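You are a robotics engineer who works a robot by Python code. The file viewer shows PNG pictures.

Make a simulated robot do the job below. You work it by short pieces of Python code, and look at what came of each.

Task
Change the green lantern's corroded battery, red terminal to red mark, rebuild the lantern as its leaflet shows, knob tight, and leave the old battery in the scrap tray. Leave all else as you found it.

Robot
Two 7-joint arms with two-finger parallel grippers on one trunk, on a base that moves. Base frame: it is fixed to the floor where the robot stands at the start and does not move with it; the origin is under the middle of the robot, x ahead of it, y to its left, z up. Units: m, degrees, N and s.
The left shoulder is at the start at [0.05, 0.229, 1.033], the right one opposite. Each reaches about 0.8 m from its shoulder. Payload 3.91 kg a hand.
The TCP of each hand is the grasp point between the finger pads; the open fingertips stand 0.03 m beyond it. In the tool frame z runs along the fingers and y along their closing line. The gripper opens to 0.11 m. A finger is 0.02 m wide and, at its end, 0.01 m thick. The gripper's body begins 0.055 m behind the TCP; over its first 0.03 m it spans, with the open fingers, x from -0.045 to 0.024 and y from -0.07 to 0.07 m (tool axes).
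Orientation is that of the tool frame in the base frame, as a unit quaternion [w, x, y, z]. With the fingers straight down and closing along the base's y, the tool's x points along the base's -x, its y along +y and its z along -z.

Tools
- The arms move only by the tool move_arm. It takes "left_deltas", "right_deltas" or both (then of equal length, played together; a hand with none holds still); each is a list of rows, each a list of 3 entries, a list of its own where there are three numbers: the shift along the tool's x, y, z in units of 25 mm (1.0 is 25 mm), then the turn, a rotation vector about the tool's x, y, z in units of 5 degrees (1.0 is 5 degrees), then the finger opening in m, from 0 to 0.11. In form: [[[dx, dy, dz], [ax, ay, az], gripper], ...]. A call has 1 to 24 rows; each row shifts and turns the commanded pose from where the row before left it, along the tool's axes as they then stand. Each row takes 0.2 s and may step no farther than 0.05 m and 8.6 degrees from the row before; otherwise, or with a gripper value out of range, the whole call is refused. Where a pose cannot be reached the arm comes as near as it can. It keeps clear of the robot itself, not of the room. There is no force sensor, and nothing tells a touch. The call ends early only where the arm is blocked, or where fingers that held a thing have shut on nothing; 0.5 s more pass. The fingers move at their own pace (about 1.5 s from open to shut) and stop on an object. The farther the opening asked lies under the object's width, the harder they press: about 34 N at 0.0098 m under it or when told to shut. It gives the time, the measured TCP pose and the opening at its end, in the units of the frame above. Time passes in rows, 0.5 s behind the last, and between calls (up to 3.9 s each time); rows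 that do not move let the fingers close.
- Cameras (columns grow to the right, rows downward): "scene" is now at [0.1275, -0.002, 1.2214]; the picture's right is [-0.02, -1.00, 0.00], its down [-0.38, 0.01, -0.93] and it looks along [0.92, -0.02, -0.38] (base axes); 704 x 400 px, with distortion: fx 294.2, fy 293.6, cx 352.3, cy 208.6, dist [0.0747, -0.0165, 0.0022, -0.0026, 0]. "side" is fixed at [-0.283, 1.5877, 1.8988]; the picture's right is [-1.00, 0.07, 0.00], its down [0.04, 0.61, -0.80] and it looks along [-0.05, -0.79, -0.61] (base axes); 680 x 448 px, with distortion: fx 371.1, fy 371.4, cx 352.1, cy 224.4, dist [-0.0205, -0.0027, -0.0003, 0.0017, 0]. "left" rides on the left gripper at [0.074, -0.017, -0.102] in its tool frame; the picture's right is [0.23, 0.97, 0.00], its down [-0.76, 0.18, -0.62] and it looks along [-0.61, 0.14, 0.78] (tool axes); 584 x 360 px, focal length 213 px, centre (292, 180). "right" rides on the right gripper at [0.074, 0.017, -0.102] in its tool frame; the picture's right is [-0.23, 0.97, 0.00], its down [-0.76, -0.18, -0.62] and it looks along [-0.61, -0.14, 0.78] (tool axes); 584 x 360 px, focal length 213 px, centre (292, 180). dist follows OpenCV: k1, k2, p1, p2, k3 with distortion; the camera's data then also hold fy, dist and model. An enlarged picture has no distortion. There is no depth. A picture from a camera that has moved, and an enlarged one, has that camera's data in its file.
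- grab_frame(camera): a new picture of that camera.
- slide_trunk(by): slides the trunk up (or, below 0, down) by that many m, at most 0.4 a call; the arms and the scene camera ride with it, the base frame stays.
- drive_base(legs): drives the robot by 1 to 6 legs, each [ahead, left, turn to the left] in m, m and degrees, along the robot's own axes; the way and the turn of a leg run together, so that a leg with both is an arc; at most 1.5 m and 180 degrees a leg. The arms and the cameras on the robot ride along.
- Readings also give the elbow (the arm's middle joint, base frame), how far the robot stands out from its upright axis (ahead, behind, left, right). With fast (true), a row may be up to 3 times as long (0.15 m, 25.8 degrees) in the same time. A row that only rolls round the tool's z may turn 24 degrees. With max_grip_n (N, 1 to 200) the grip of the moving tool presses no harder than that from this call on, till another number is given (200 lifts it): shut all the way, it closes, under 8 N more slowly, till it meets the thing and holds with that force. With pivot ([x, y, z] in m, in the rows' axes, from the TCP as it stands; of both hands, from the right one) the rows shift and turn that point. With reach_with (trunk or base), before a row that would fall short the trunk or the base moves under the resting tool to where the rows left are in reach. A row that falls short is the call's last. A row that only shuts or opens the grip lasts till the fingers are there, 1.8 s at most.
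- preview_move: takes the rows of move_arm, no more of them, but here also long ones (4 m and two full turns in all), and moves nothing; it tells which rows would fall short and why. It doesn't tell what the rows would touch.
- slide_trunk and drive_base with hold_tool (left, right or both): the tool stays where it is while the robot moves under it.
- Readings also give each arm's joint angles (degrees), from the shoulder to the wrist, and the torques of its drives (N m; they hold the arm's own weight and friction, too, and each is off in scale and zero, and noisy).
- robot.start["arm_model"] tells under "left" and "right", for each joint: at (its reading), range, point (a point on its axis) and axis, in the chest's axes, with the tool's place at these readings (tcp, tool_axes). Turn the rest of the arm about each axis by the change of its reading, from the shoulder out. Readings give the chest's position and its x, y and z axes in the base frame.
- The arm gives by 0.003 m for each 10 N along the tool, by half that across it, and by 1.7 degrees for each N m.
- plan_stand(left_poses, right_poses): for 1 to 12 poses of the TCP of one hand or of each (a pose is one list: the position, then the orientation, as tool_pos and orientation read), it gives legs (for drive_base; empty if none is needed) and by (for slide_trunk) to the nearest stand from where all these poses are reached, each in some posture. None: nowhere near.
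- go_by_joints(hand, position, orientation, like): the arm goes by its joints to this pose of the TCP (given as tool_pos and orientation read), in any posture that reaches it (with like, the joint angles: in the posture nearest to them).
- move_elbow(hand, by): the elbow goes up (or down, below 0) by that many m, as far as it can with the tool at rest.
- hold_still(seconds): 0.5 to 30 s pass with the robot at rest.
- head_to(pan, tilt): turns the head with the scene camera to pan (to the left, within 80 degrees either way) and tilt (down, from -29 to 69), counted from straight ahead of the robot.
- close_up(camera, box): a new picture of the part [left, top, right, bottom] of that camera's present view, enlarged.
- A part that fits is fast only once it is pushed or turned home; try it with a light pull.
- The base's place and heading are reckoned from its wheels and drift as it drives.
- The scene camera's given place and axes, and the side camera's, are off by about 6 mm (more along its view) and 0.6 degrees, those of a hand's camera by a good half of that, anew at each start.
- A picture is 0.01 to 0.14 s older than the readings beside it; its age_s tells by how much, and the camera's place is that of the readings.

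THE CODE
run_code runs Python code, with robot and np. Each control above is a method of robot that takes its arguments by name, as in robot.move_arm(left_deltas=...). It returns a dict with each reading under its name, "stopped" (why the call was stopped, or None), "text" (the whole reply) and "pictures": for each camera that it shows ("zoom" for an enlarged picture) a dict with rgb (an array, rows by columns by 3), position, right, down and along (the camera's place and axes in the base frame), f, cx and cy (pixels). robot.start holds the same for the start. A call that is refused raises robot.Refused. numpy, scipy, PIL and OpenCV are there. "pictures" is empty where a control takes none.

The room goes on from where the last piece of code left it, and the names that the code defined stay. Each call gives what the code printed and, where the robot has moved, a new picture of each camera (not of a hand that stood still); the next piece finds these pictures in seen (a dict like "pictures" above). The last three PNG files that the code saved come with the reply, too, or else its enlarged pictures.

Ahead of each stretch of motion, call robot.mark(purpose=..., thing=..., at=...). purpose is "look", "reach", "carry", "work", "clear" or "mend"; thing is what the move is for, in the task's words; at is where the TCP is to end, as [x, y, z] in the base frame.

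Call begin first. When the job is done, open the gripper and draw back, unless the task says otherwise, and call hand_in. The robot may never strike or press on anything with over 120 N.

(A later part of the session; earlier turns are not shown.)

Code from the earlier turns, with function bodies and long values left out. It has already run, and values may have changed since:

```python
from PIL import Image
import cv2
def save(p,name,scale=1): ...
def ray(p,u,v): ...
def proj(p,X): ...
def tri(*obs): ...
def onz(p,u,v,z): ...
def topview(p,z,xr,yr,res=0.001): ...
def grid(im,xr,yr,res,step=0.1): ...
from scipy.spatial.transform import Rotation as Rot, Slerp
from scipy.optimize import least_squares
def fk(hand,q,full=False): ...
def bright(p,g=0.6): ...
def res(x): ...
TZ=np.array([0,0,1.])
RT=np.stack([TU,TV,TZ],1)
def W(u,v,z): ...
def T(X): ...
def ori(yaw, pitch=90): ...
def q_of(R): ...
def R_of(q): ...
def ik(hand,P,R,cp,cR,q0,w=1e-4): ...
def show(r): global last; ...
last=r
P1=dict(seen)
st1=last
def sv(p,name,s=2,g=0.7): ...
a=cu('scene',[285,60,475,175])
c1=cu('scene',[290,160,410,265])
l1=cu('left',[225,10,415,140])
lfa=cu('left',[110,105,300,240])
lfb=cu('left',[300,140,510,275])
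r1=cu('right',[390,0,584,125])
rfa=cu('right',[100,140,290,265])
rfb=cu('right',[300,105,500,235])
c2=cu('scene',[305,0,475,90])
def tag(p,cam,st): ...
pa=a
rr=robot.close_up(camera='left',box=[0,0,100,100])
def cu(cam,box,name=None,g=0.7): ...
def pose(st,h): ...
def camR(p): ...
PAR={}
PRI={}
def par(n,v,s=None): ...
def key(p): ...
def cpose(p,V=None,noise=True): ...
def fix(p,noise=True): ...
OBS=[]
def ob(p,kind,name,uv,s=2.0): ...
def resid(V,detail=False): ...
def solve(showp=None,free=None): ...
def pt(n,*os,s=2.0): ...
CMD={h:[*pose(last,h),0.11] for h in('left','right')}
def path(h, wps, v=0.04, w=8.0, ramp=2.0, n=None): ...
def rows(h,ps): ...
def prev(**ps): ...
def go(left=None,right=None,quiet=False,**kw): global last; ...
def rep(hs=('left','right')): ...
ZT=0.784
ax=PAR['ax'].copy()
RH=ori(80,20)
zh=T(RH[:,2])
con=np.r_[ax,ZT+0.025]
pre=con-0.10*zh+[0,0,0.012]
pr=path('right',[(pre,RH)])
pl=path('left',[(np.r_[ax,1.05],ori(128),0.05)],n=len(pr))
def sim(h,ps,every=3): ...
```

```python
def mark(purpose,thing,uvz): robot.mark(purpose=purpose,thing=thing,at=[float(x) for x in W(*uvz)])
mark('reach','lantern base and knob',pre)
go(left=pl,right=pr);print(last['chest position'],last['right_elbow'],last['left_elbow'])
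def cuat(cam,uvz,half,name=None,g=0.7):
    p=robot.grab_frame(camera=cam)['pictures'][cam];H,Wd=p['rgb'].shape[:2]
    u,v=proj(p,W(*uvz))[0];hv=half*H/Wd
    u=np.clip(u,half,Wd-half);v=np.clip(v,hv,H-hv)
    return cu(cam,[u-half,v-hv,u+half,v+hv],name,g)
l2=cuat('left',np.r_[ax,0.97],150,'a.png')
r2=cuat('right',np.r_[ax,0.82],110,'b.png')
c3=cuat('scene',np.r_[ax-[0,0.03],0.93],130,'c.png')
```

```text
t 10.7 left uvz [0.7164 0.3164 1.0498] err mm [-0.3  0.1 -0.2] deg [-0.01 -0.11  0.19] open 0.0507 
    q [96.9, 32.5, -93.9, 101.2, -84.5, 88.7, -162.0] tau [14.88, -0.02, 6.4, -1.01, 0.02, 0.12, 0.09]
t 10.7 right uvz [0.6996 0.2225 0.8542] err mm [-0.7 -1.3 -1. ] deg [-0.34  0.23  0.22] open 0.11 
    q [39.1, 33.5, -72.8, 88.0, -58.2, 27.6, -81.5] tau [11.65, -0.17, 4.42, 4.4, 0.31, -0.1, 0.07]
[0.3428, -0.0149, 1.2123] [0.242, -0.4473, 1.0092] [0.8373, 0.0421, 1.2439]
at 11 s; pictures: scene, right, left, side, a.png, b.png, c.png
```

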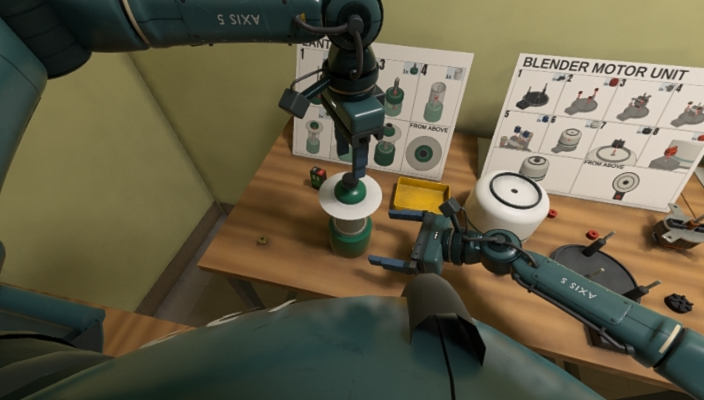

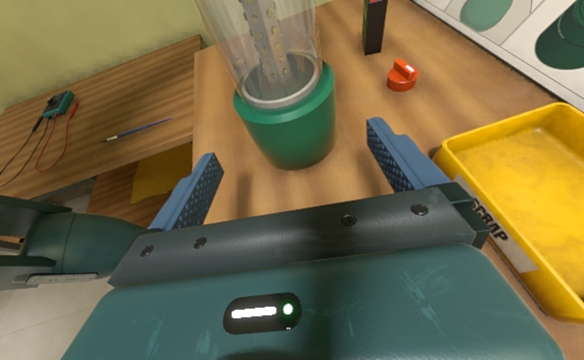

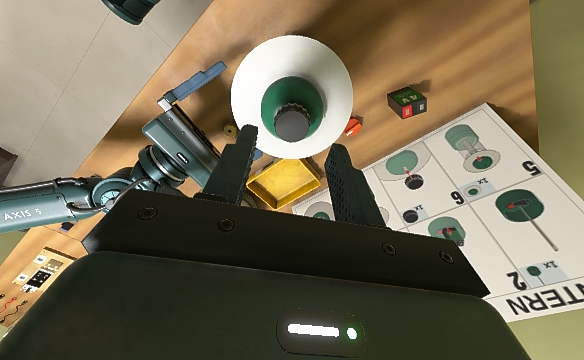

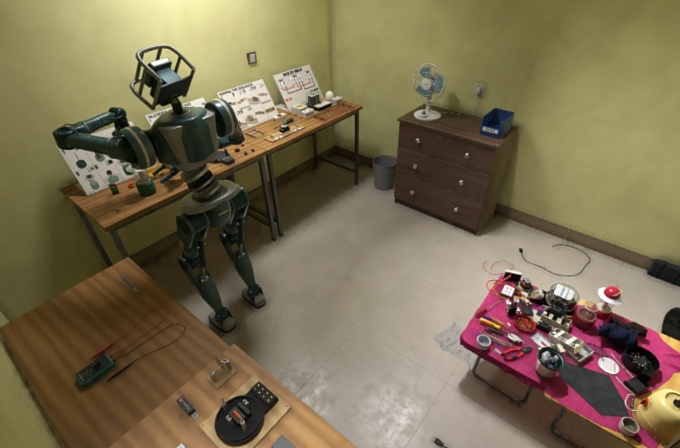

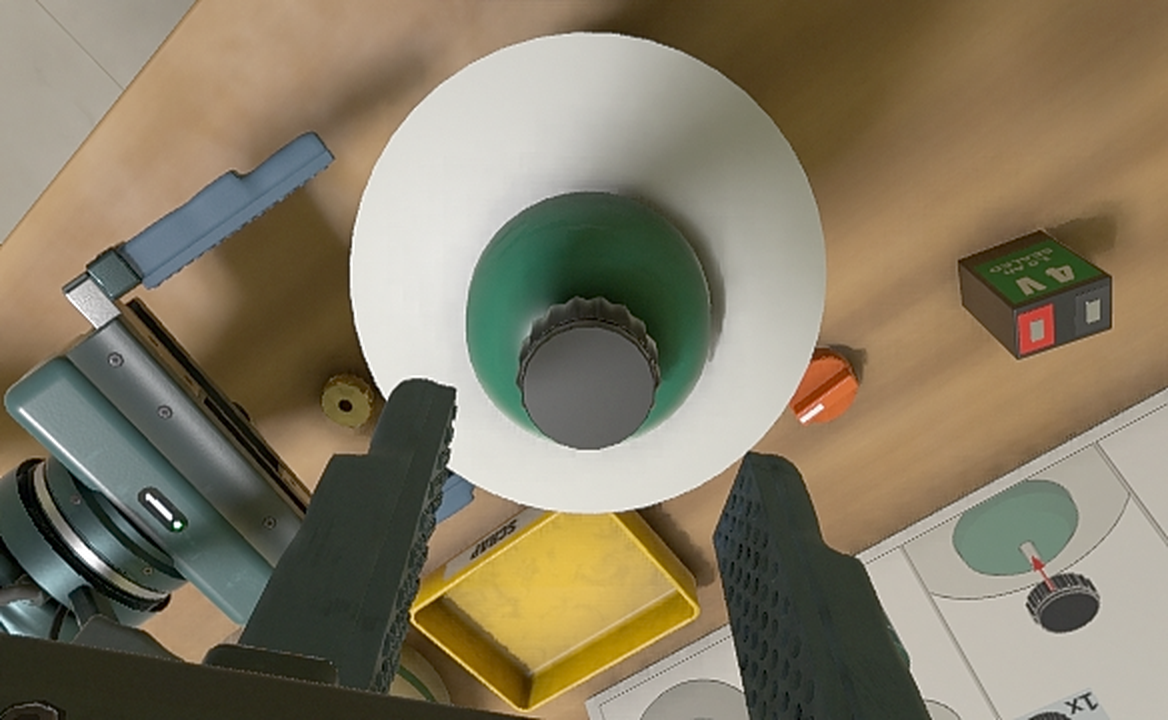

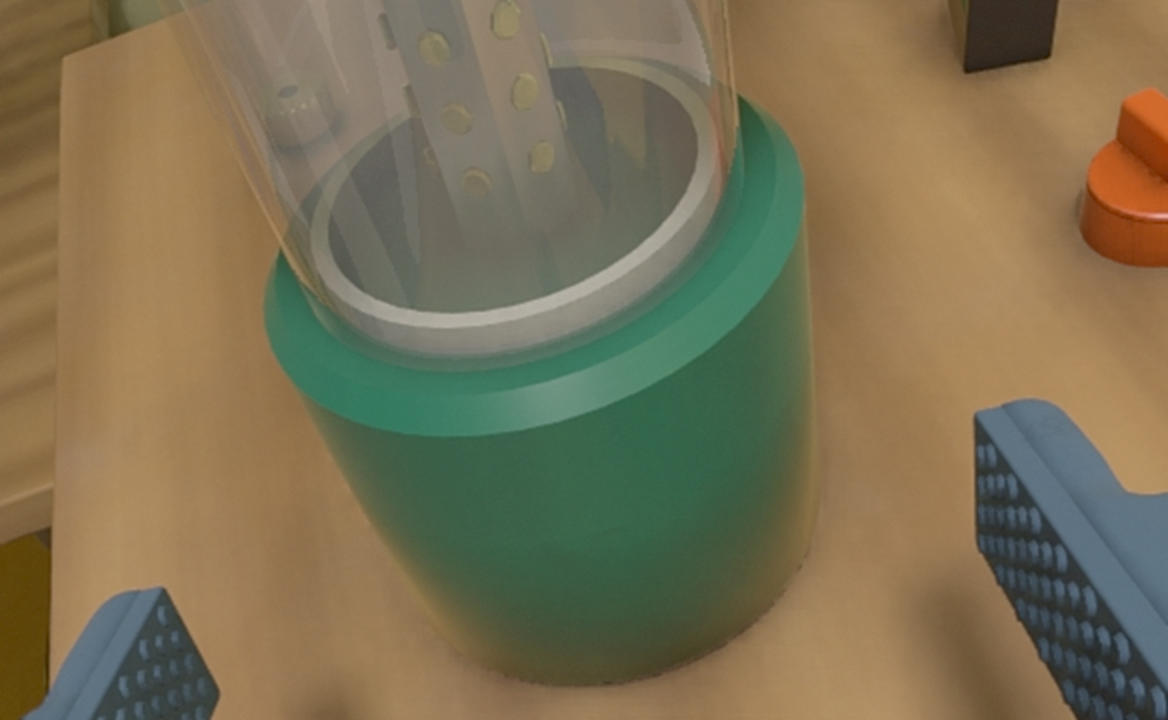

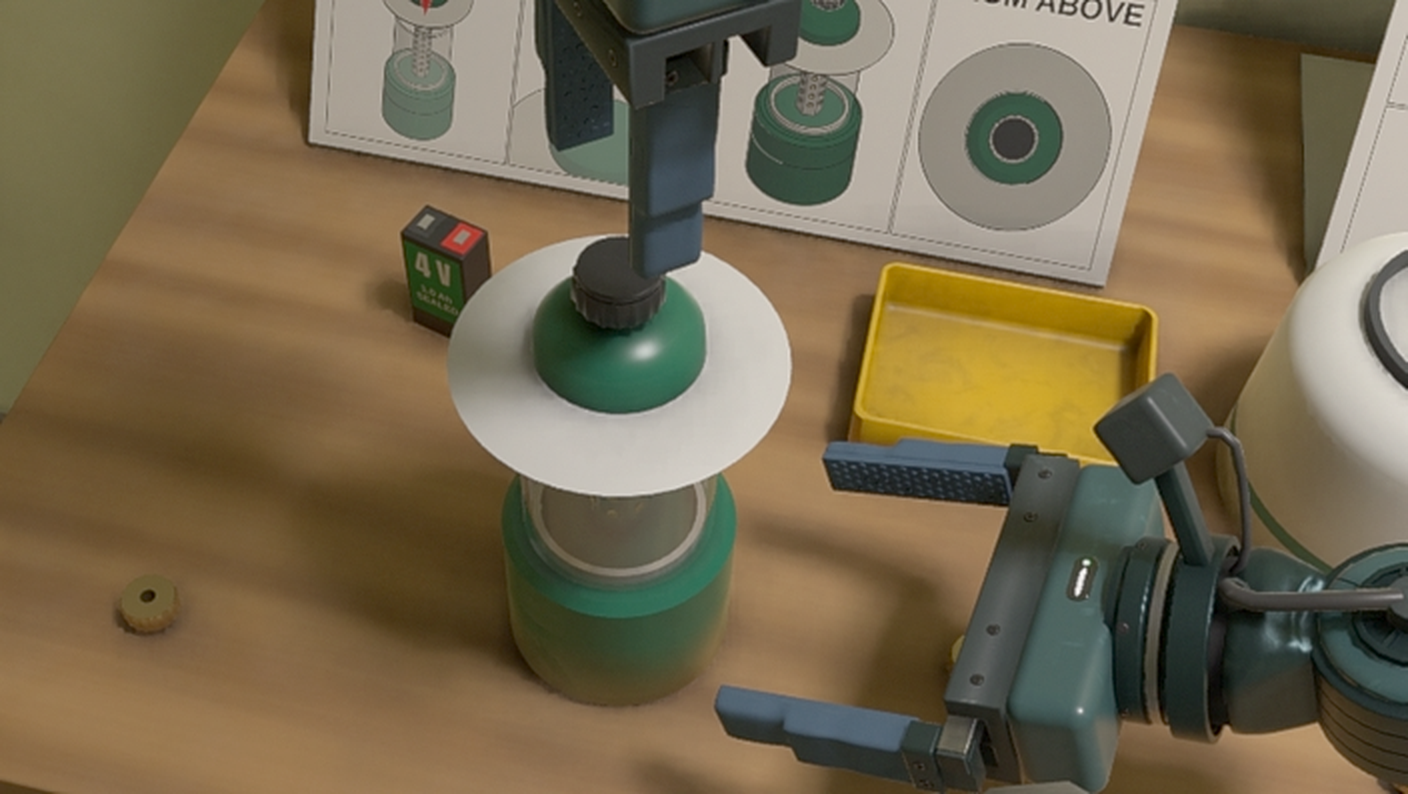

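```python
from scipy.ndimage import map_coordinates,gaussian_filter
def circ(ax,z,r,a0=0,a1=360,n=120):
    t=np.radians(np.linspace(a0,a1,n));return np.c_[ax[0]+r*np.cos(t),ax[1]+r*np.sin(t),np.full(n,z)]@RT.T
def snap(p,pts,rad=5):
    # refine hand-picked edge points (2x coordinates) to the strongest colour edge nearby
    im=np.stack([gaussian_filter(bright(p,.7)[...,k].astype(float),0.9) for k in range(3)],-1)
    gy,gx=np.gradient(im,axis=(0,1));out=[]
    for u,v in np.array(pts,float)/2-0.5:
        sl=(slice(max(0,int(v)-3),int(v)+5),slice(max(0,int(u)-3),int(u)+5))
        J=np.array([[(gx[sl]**2).sum(),(gx[sl]*gy[sl]).sum()],[(gx[sl]*gy[sl]).sum(),(gy[sl]**2).sum()]]);n=np.linalg.eigh(J)[1][:,1]
        ts=np.linspace(-rad/2,rad/2,41);m=sum(map_coordinates(gx[...,k]*n[0]+gy[...,k]*n[1],[v+ts*n[1],u+ts*n[0]],order=2)**2 for k in range(3))
        t=ts[np.argmax(m)];out.append([(u+t*n[0]+.5)*2,(v+t*n[1]+.5)*2])
    return np.array(out)
def over(p,curves,name,g=0.7,noise=True):
    im=np.array(Image.fromarray(bright(p,g)).resize((p['rgb'].shape[1]*2,p['rgb'].shape[0]*2),Image.LANCZOS));q=fix(p,noise)
    cols=[(255,0,0),(0,255,255),(255,0,255),(255,255,0),(0,80,255),(0,255,0)]
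    for i,c in enumerate(curves):
        for u,v in proj(q,c)*2-.5:
            if abs(u)<5000 and abs(v)<5000: cv2.circle(im,(int(round(u*4)),int(round(v*4))),5,cols[i%6],-1,cv2.LINE_AA,2)
    Image.fromarray(im).save(name)
pt('nut2',(l2,346,406));pt('bred',(l2,1037,331),(c3,462,237));pt('bblk',(l2,1093,311),(c3,426,221));pt('orange',(l2,812,413));pt('nut1',(r2,289,91),(c3,148,596));pt('lf1',(c3,1013,138));pt('lf3',(c3,325,133))
ob(l2,'s',('right',2,-1),(115,360));ob(l2,'s',('right',1,-1),(165,412));ob(l2,'s',('right',1,1),(269,523))
ob(c3,'s',('right',2,-1),(977,680));ob(c3,'s',('right',1,-1),(993,630));ob(c3,'s',('right',1,1),(1030,517));ob(c3,'s',('right',2,1),(1045,474))
ob(c3,'f',('right',1,1),(823,459),3);ob(c3,'f',('right',-1,1),(832,489),3);ob(c3,'f',('left',1,1),(557,150),3);ob(c3,'f',('left',-1,1),(613,133),3)
ob(l2,'f',('left',1,1),(749,452),3);ob(l2,'f',('left',1,-1),(455,388),3);ob(l2,'f',('left',-1,1),(714,532),3)
ob(l2,'c',('ax','brim'),snap(l2,[(349,272),(392,140),(470,65),(590,32),(720,72),(795,155),(826,270),(795,390),(700,485),(590,513),(490,492),(370,370)],8),2)
ob(l2,'c',('ax','ktop'),snap(l2,[(523,388),(588,449),(655,390),(590,327),(543,432),(635,432)]),2)
ob(l2,'c',('ax','dome'),snap(l2,[(466,315),(500,230),(588,192),(675,230),(710,310)]),3)
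ob(r2,'c',('ax','shoulder'),snap(r2,[(265,315),(300,390),(370,426),(460,436),(570,415),(680,360),(765,280),(804,190),(780,125)],8),2)
ob(r2,'c',('ax','bottom'),snap(r2,[(520,676),(590,685),(670,670),(740,633),(795,577)],8),3)
ob(c3,'c',('ax','brim'),snap(c3,[(447,365),(792,365),(620,496)]),2)
par('ring',[0.862,0.033]);par('dtop',[0.857,0.04])
ob(r2,'c',('ax','ring'),snap(r2,[(311,245),(350,305),(440,328),(550,308),(660,245),(714,150),(680,80),(600,56)],6),3)
ob(r2,'c',('ax','dtop'),[(400,389),(480,392),(560,377),(660,325),(740,250),(776,160)],4)
solve()
ax=PAR['ax'].copy()
def oncyl(p,u,v,r,ax,far=False):
    o,d=ray(fix(p),u/2,v/2);o=T(o)-np.r_[ax,0];d=T(d);A=d[:2]@d[:2];B=o[:2]@d[:2];C=o[:2]@o[:2]-r*r
    t=(-B+(1 if far else -1)*np.sqrt(max(B*B-A*C,0)))/A;return o+t*d
print('seam',oncyl(r2,620,530,PAR['shoulder'][1],ax),'bottom',oncyl(r2,590,685,PAR['shoulder'][1],ax))
cs=[circ(ax,*PAR[n]) for n in('brim','ktop','dome','shoulder','bottom','ring')]
over(l2,cs[:3],'a.png');over(r2,cs[3:],'b.png');over(c3,cs,'c.png')
```

```text
rms 0.48
n_left_6.8 f ('left', -1, -1) [-0.3 -2.9]
cam_scene [ 0.0013  0.0012 -0.0076  0.0013 -0.0004 -0.007 ] +- [0.0011 0.0014 0.0011 0.0028 0.0023 0.0022]
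cam_left [-0.0012  0.0009 -0.0014  0.0017 -0.0011 -0.0012] +- [0.0002 0.0004 0.0006 0.002  0.0016 0.0013]
cam_right [ 0.0022  0.0004 -0.0055  0.0037  0.0012  0.0024] +- [0.0002 0.0004 0.0006 0.0022 0.0017 0.0013]
fing [0.0092 0.001  0.0301] +- [0.0002 0.0002 0.0004]
screw [ 0.0226  0.0253  0.0461 -0.0639] +- [0.0004 0.0002 0.0003 0.0005]
nut1 [0.6696 0.5087 0.794 ] +- [0.0007 0.0009 0.0012]
nut2 [0.7205 0.1674 0.7939] +- [0.0006 0.0006 0.0013]
bred [0.8557 0.4239 0.8429] +- [0.001  0.0009 0.0014]
bblk [0.8617 0.4431 0.843 ] +- [0.0011 0.0009 0.0015]
orange [0.8558 0.3371 0.8026] +- [0.001  0.0008 0.0017]
lf1 [0.9834 0.1836 0.8422] +- [0.0033 0.0009 0.0035]
lf2 [0.9534 0.1352 0.7934] +- [0.0031 0.0012 0.0038]
lf3 [0.9631 0.5369 0.7921] +- [0.0034 0.0022 0.004 ]
ax [0.7152 0.3169] +- [0.0003 0.0003]
brim [0.9457 0.0592] +- [0.0007 0.0002]
ktop [0.9897 0.0141] +- [0.0007 0.0002]
shoulder [0.8512 0.0458] +- [0.0006 0.0002]
bottom [0.7796 0.0443] +- [0.0027 0.0014]
dome [0.9519 0.0299] +- [0.0009 0.0003]
ring [0.8605 0.0335] +- [0.0007 0.0002]
dtop [0.8559 0.0416] +- [0.0009 0.0006]
seam [-0.001  -0.0458  0.8253] bottom [-0.0149 -0.0433  0.7829]
at 11 s; pictures: a.png, b.png, c.png
```

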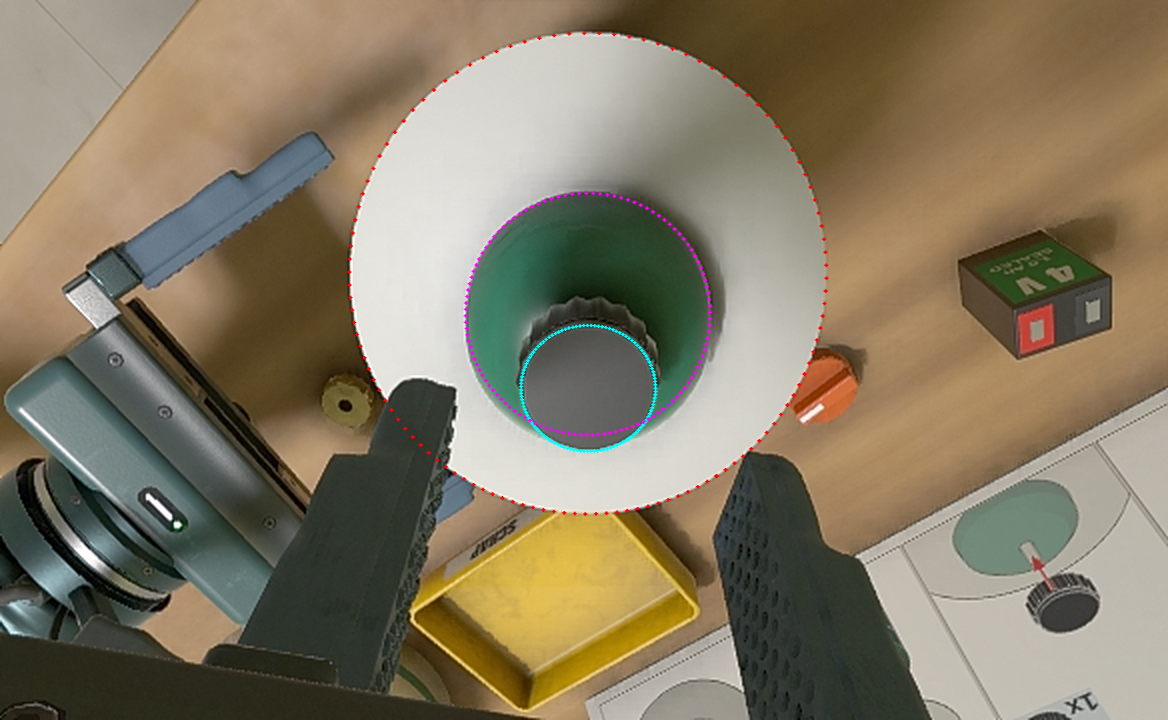

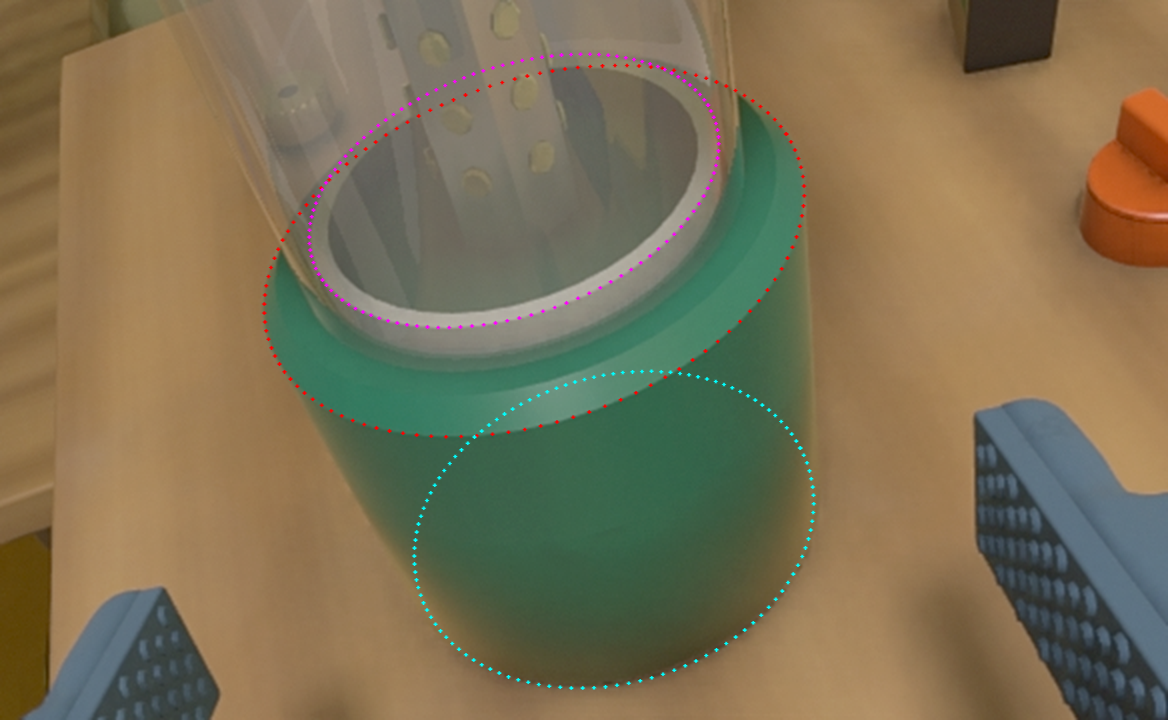

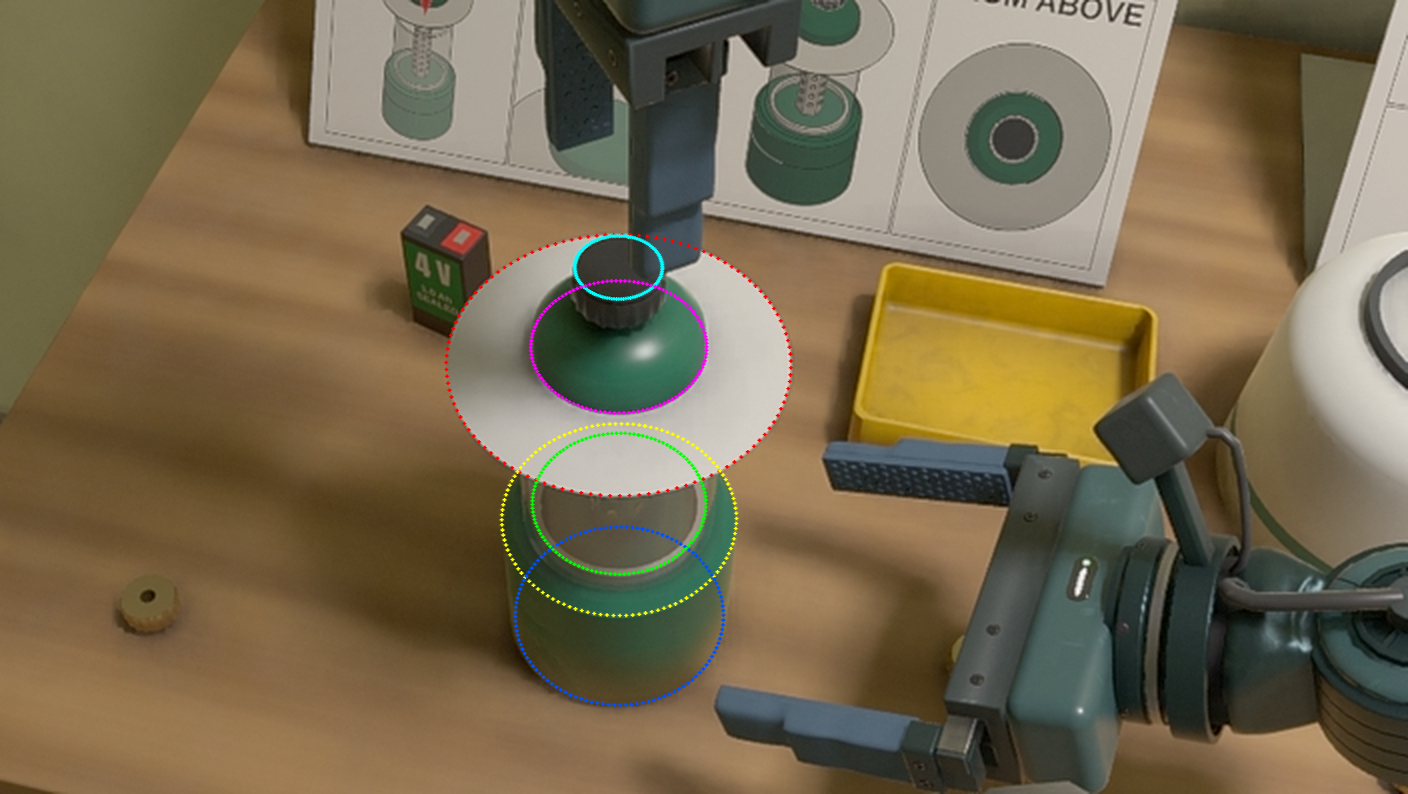

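```python
ZT=0.782
con=np.r_[ax,0.808];hold=con-0.018*zh
mark('reach','lantern base',hold)
pr=path('right',[(hold,RH,0.104)],v=0.02)
pl=path('left',[(np.r_[ax,1.0068],ori(126),0.042)],n=len(pr))
go(left=pl,right=pr)
def grip(h,g,**kw):
    return go(**{h:[(CMD[h][0],CMD[h][1],g)]},**kw)
grip('right',0.0)
l3=cuat('left',np.r_[ax,0.975],120,'a.png')
r3=cuat('right',np.r_[ax,0.845],200,'b.png')
c4=cuat('scene',np.r_[ax,0.98],60,'c.png')
cs=[circ(ax,*PAR[n]) for n in('brim','ktop','dome','shoulder','bottom','ring')]
over(l3,cs[:3],'a.png');over(r3,cs[3:],'b.png');over(c4,cs,'c.png')
```

```text
t 12.4 left uvz [0.7158 0.3174 1.0051] err mm [ 0.6  0.5 -1.7] deg [0.01 0.11 0.32] open 0.0435 
    q [92.5, 32.6, -96.3, 101.8, -89.0, 84.8, -163.4] tau [14.14, -0.32, 6.39, -0.89, 0.0, 0.09, 0.02]
t 12.4 right uvz [0.7105 0.3009 0.8143] err mm [-1.7  0.7  0.1] deg [-0.08  0.37  0.27] open 0.1055 
    q [37.6, 17.6, -72.8, 71.7, -59.3, 27.0, -86.4] tau [12.4, -2.16, 3.8, 5.45, 0.35, -0.06, 0.09]
t 13.5 right uvz [0.7117 0.3    0.8137] err mm [-0.6 -0.2 -0.5] deg [-0.15  0.38  0.08] open 0.0911 
    q [37.7, 17.7, -72.8, 71.8, -59.3, 27.0, -86.3] tau [11.9, -2.29, 4.09, 5.43, 0.37, 0.08, -0.02]
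at 14 s; pictures: scene, right, left, side, a.png, b.png, c.png
```

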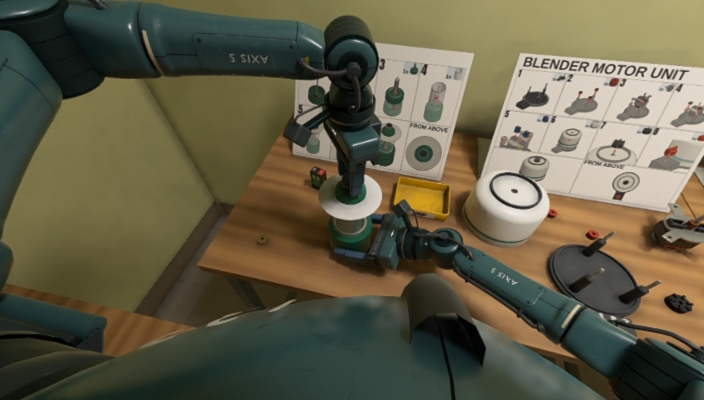

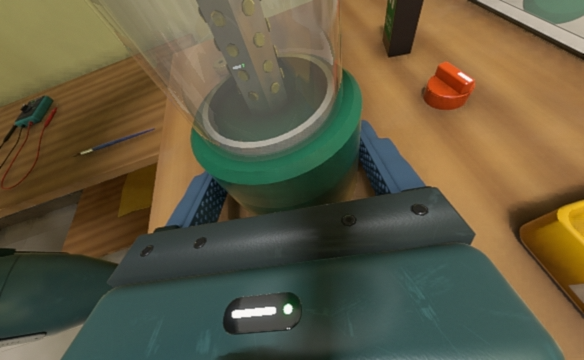

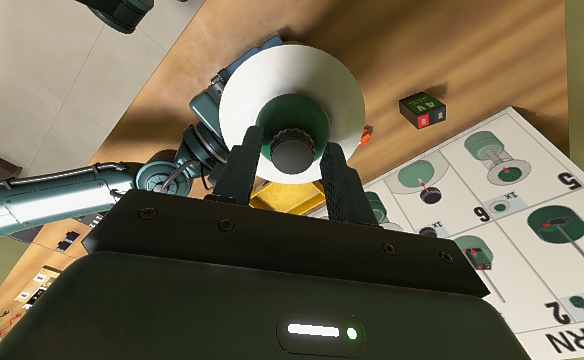

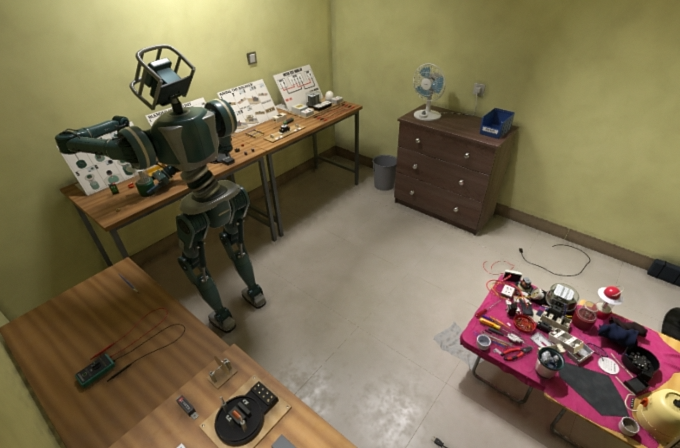

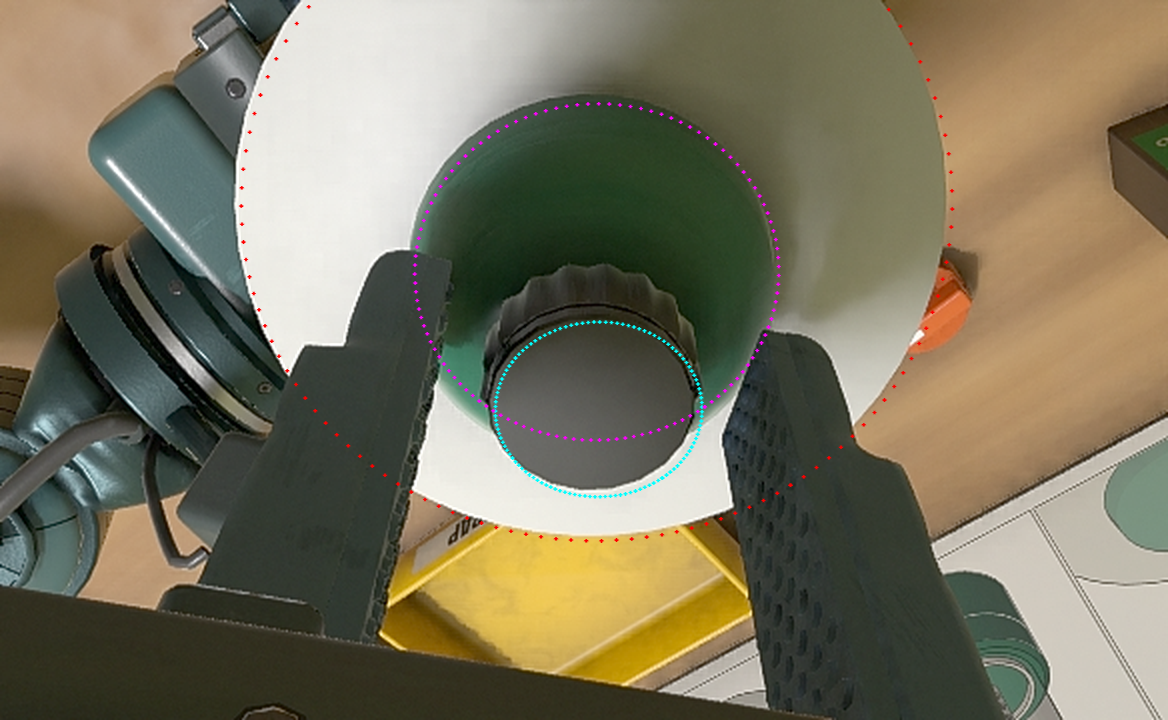

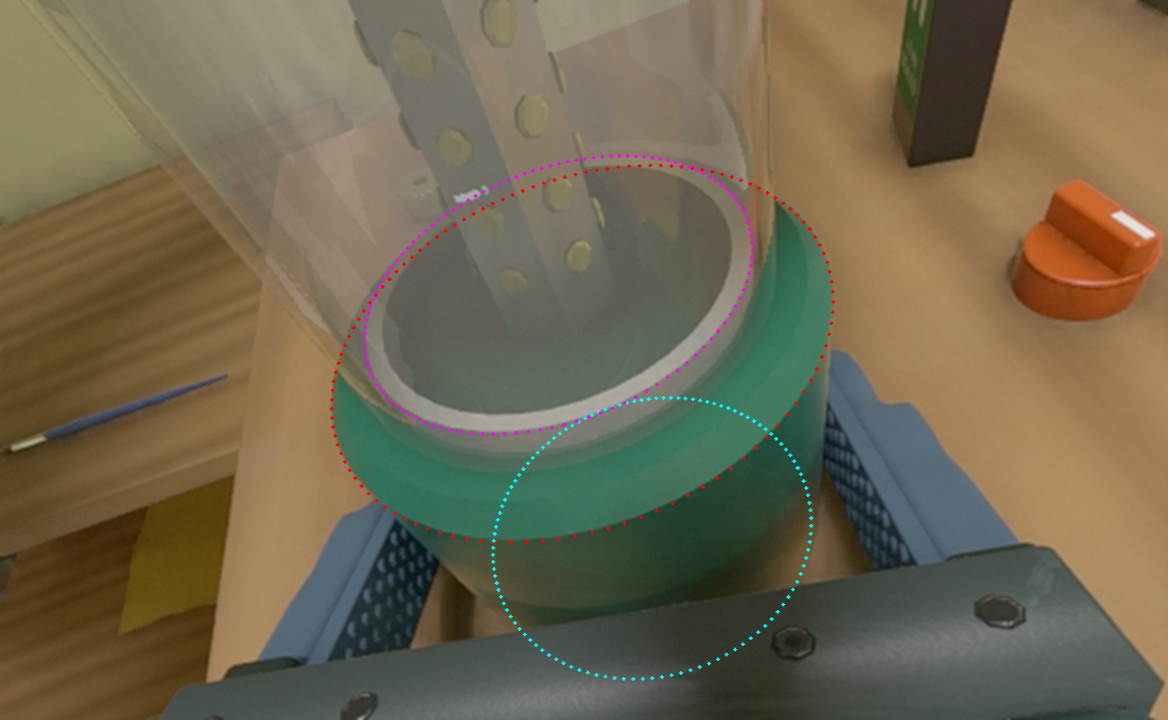

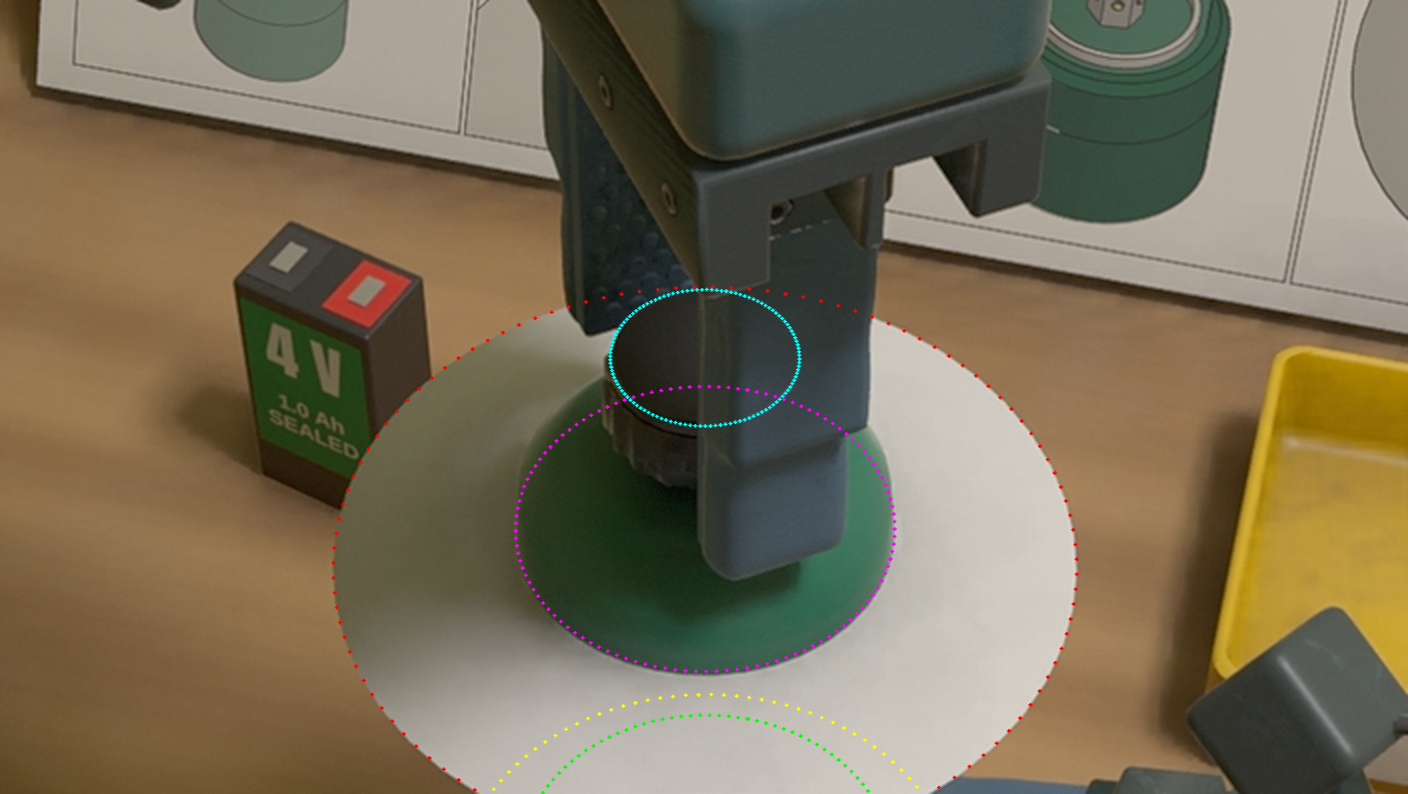

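```python
rep()
def fkw(h,st=None):
    st=st or last;p,r=fk(h,st[h+'_joint angles']);cR=np.array(st['chest axes']).T;return T(np.array(st['chest position'])+cR@p)
print(fkw('left'),fkw('left',l2['st']),T(l2['st']['left_tool_pos']),last['chest position'],last['chest axes'])
def toolcam(p):
    # camera of a hand picture expressed in that hand's tool frame
    P,R=pose(p['st'],p['cam']);q=fix(p,False)
    q.update(position=R.T@(q['position']-P),right=R.T@q['right'],down=R.T@q['down'],along=R.T@q['along']);return q
def fitc(q,pts,r=None,z=None,x0=(0,0,0.03,0.02)):
    def f(x):
        zz=x[2] if z is None else z;rr=x[3] if r is None else r
        return np.r_[[np.linalg.norm(onz(q,u/2,v/2,zz)[:2]-x[:2])-rr for u,v in pts],x[2]-zz,x[3]-rr]
    s=least_squares(f,x0,x_scale=1e-3);return s.x,np.std(s.fun).round(5)
def autoc(p,q,c,z,r,a0,a1,n=14,rad=14):
    t=np.radians(np.linspace(a0,a1,n));uv=proj(q,np.c_[c[0]+r*np.cos(t),c[1]+r*np.sin(t),np.full(n,z)])*2
    return snap(p,snap(p,uv,rad),4)
q=toolcam(l3);print(q['position'],toolcam(l2)['position'],toolcam(l1)['position'])
kp=snap(l3,[(492,398),(510,450),(550,480),(595,488),(650,472),(685,438),(695,398),(595,317),(530,338),(660,338)],6)
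print('knob',fitc(q,kp,r=0.0141),fitc(q,kp,z=0.017))
bp=snap(l3,[(236,205),(250,95),(285,15),(250,305),(275,360),(430,497),(500,525),(590,535),(680,522),(875,395),(930,300),(946,200),(930,90),(895,15)],8)
print('brim',fitc(q,bp,r=0.0592))
Image.new('RGB',(8,8)).save('a.png')
```

```text
t 13.5 left uvz [0.7159 0.3174 1.0054] err mm [ 0.7  0.6 -1.4] deg [0.01 0.11 0.32] open 0.0435 
    q [92.5, 32.6, -96.3, 101.8, -89.0, 84.8, -163.4] tau [14.19, -0.3, 6.4, -0.7, 0.0, 0.07, 0.05]
t 13.5 right uvz [0.7117 0.3    0.8137] err mm [-0.6 -0.2 -0.5] deg [-0.15  0.38  0.08] open 0.0911 
    q [37.7, 17.7, -72.8, 71.8, -59.3, 27.0, -86.3] tau [11.9, -2.29, 4.09, 5.43, 0.37, 0.08, -0.02]
[0.7144 0.3161 1.0048] [0.7166 0.3155 1.0489] [0.7164 0.3164 1.0498] [0.3429, -0.0149, 1.2123] [[0.728, -0.6856, 0.0], [0.6856, 0.728, 0.0], [0.0, 0.0, 1.0]]
[ 0.0749 -0.02   -0.1036] [ 0.0742 -0.0182 -0.103 ] [ 0.0731 -0.0179 -0.1029]
knob (array([ 0.0004, -0.0018,  0.0164,  0.0141]), np.float64(0.00028)) (array([ 0.    , -0.0018,  0.017 ,  0.0142]), np.float64(0.00028))
brim (array([ 0.0006, -0.0021,  0.06  ,  0.0592]), np.float64(0.0002))
at 14 s; pictures: a.png
```

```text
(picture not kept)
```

```python
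S0l=tag(robot.start['pictures']['left'],'left',robot.start);S0r=tag(robot.start['pictures']['right'],'right',robot.start)
for p in [S0l,l1,P1['left'],l2,l3,seen['left'],S0r,r1,r2,r3]:
    if 'st' not in p: tag(p,'left',st1 if p is P1['left'] else last)
    P,R=pose(p['st'],p['cam']);Rc=R.T@camR(p)
    print(p['cam'],p['st']['time'],R.T@(p['position']-P),Rot.from_matrix(Rc).as_euler('ZXZ',degrees=True).round(2), T(p['position']))
print(robot.grab_frame(camera='left')['text'])
for p in [c1,c3,c4,seen['scene']]: print(p['position'],p['along'],p['right'])
```

```text
left 0.0 [ 0.0749 -0.0174 -0.1021] [-103.33   38.73 -179.94] [0.2528 0.3037 1.1569]
left 6.8 [ 0.0732 -0.0167 -0.1012] [-103.1    38.63  179.97] [0.6575 0.267  1.3371]
left 6.8 [ 0.0732 -0.0167 -0.1012] [-103.1    38.63  179.97] [0.6575 0.267  1.3371]
left 10.7 [ 0.0743 -0.017  -0.1013] [-103.3    38.61 -179.88] [0.6569 0.3643 1.151 ]
left 13.5 [ 0.0751 -0.0188 -0.1019] [-103.35   38.64 -179.66] [0.6565 0.3668 1.1074]
left 13.5 [ 0.0751 -0.0188 -0.1019] [-103.35   38.64 -179.66] [0.6565 0.3668 1.1074]
right 0.0 [ 0.0742  0.017  -0.1035] [-76.77  38.4  179.92] [0.4098 0.0272 1.0926]
right 6.8 [ 0.0735  0.0167 -0.1035] [-76.92  38.48 179.99] [ 0.5821 -0.0416  1.2723]
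right 10.7 [ 0.0755  0.0161 -0.1031] [ -76.9    38.59 -179.86] [0.7039 0.1504 0.9608]
right 13.5 [ 0.075   0.0173 -0.103 ] [-76.87  38.53 179.98] [0.7172 0.2272 0.9196]
taken
[ 0.4335 -0.0727  1.3541] [ 0.5381 -0.3016 -0.7871] [-0.4888 -0.8724  0.    ]
[ 0.4334 -0.0727  1.3543] [ 0.5381 -0.3015 -0.7871] [-0.4888 -0.8724  0.    ]
[ 0.4335 -0.0728  1.3543] [ 0.5381 -0.3015 -0.7871] [-0.4888 -0.8724  0.    ]
[ 0.4335 -0.0728  1.3543] [ 0.5381 -0.3015 -0.7871] [-0.4888 -0.8724  0.    ]
at 14 s; pictures: none, as the robot has not moved
```

```python
MOUNT={'left':(np.array([0.074,-0.0173,-0.102]),Rot.from_euler('ZXZ',[-103.2,38.58,180],degrees=True).as_matrix()),
       'right':(np.array([0.074,0.0173,-0.102]),Rot.from_euler('ZXZ',[-76.8,38.58,180],degrees=True).as_matrix())}
def tag(p,cam,st):
    p['cam']=cam;p['st']=st
    if cam in MOUNT and 'raw' not in p:
        p['raw']=(p['position'].copy(),camR(p));mp,mR=MOUNT[cam]
        P,R=pose(st,cam);Rc=p['raw'][1]@mR.T
        Rb=Rot.from_matrix(np.array([R,Rc])).mean().as_matrix();Pb=(P+p['raw'][0]-Rb@mp)/2
        p['pose',cam]=(Pb,Rb);p['position']=Pb+Rb@mp;p['R0']=Rb@mR
        p['right'],p['down'],p['along']=p['R0'].T
    return p
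for p in [l1,lfa,lfb,l2,l3,r1,rfa,rfb,r2,r3]: tag(p,p['cam'],p['st'])
def toolcam(p):
    P,R=p['pose',p['cam']];q=fix(p,False)
    q.update(position=R.T@(q['position']-P),right=R.T@q['right'],down=R.T@q['down'],along=R.T@q['along']);return q
par('ax2',ax)
ob(l3,'c',('ax2','ktop'),kp,3);ob(l3,'c',('ax2','brim'),bp,2)
ob(l3,'f',('left',1,1),(766,329),3);ob(l3,'f',('left',1,-1),(450,262),3)
ob(c4,'c',('ax2','brim'),snap(c4,[(333,570),(400,412),(480,348),(400,735),(540,785),(900,780),(1010,735),(1077,570),(1010,412),(920,343)][:4]+[(1010,735),(1077,570),(1010,412),(920,343)],12),2)
ob(r3,'c',('ax2','shoulder'),snap(r3,[(332,410),(360,485),(430,530),(510,541),(620,523),(720,478),(795,400),(833,300),(815,235)],8),2)
pt('bred',(c4,365,292));pt('bblk',(c4,288,258));pt('orange',(r3,1133,224));pt('lf3',(c4,75,60))
ob(c4,'s',('left',2,-1),(669,199));ob(c4,'s',('left',1,-1),(605,91))
solve()
q=toolcam(l3)
print('knob',fitc(q,kp,r=PAR['ktop'][1]));print('brim',fitc(q,bp,r=PAR['brim'][1]));print(T(l3['pose','left'][0]),PAR[key(l3)])
```

```text
rms 0.49
n_left_6.8 f ('left', -1, 1) [-0.6  2.8]
cam_scene [ 0.0017  0.0002 -0.007  -0.0003 -0.0006 -0.0073] +- [0.0009 0.0011 0.001  0.0022 0.002  0.002 ]
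cam_left [-0.0007  0.0008 -0.0005  0.0011 -0.0017 -0.001 ] +- [0.0002 0.0003 0.0005 0.0018 0.0015 0.0012]
cam_right [ 0.0017  0.0013 -0.0065  0.0034  0.0021  0.0013] +- [0.0002 0.0004 0.0005 0.002  0.0016 0.0012]
fing [0.0093 0.001  0.0302] +- [0.0002 0.0002 0.0004]
screw [ 0.0231  0.0253  0.0461 -0.064 ] +- [0.0003 0.0001 0.0002 0.0004]
nut1 [0.6697 0.5083 0.7938] +- [0.0006 0.0008 0.0011]
nut2 [0.7207 0.1671 0.7935] +- [0.0006 0.0005 0.0012]
bred [0.8556 0.4237 0.8426] +- [0.0009 0.0007 0.0012]
bblk [0.8614 0.4427 0.8428] +- [0.001  0.0008 0.0012]
orange [0.8557 0.3367 0.8027] +- [0.0009 0.0007 0.0011]
lf1 [0.9838 0.1834 0.8413] +- [0.0033 0.0009 0.0033]
lf2 [0.9538 0.1349 0.7925] +- [0.003  0.0012 0.0037]
lf3 [0.9624 0.5353 0.793 ] +- [0.0033 0.002  0.0036]
ax [0.7153 0.3166] +- [0.0003 0.0003]
brim [0.9456 0.059 ] +- [0.0005 0.0001]
ktop [0.9895 0.0141] +- [0.0005 0.0001]
shoulder [0.8507 0.0459] +- [0.0005 0.0002]
bottom [0.7786 0.0442] +- [0.0026 0.0014]
dome [0.9518 0.0299] +- [0.0008 0.0002]
ring [0.8601 0.0336] +- [0.0006 0.0002]
dtop [0.8553 0.0417] +- [0.0009 0.0006]
ax2 [0.715  0.3164] +- [0.0003 0.0003]
knob (array([-0.0008, -0.0002,  0.0167,  0.0141]), np.float64(0.00029))
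brim (array([-0.0007, -0.0007,  0.0602,  0.059 ]), np.float64(0.00019))
[0.715  0.3175 1.0054] [-0.0002  0.0003 -0.0002 -0.0009  0.0003  0.0005]
at 14 s; pictures: none, as the robot has not moved
```

```python
ax=np.array([0.7151,0.3165])
YAW=126.
def roll(y1,z1=None,g=None,step=22.,ramp=1.5,xy=None):
    global YAW
    N=int(np.ceil(abs(y1-YAW)/step+ramp));ra=min(ramp,N/2)
    tt=np.linspace(0,N,N*20+1);ve=np.minimum(1,np.minimum(tt,N-tt)/ra);cs=np.r_[0,np.cumsum((ve[1:]+ve[:-1])/2)];ss=(cs/cs[-1])[20::20]
    p0=T(CMD['left'][0]);p1=np.r_[p0[:2] if xy is None else xy,p0[2] if z1 is None else z1]
    out=[(W(*(p0+(p1-p0)*s)),ori(YAW+(y1-YAW)*s),CMD['left'][2] if g is None else g) for s in ss];YAW=y1
    return out
mark('work','knob',np.r_[ax,1.008])
grip('left',0.0)
l4=cuat('left',np.r_[ax,0.975],130,'b.png')
go(left=roll(280,1.0078,xy=ax))
l5=cuat('left',np.r_[ax,0.975],130,'a.png')
c5=cuat('scene',np.r_[ax,0.98],60,'c.png')
```

```text
t 14.3 left uvz [0.7155 0.3172 1.0054] err mm [ 0.3  0.4 -1.4] deg [0.01 0.11 0.32] open 0.0284 
    q [92.5, 32.6, -96.2, 101.8, -89.0, 84.8, -163.4] tau [14.47, -0.08, 6.38, -0.96, -0.18, 0.11, 0.01]
t 16.5 left uvz [0.7154 0.3175 1.0076] err mm [ 0.3  1.  -0.2] deg [-0.15 -0.07  0.05] open 0.0284 
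    q [93.6, 32.7, -97.4, 101.9, -88.1, 83.8, -9.9] tau [14.96, 0.87, 6.05, -1.5, -0.35, 0.54, 0.07]
at 16 s; pictures: scene, left, side, b.png, a.png, c.png
```

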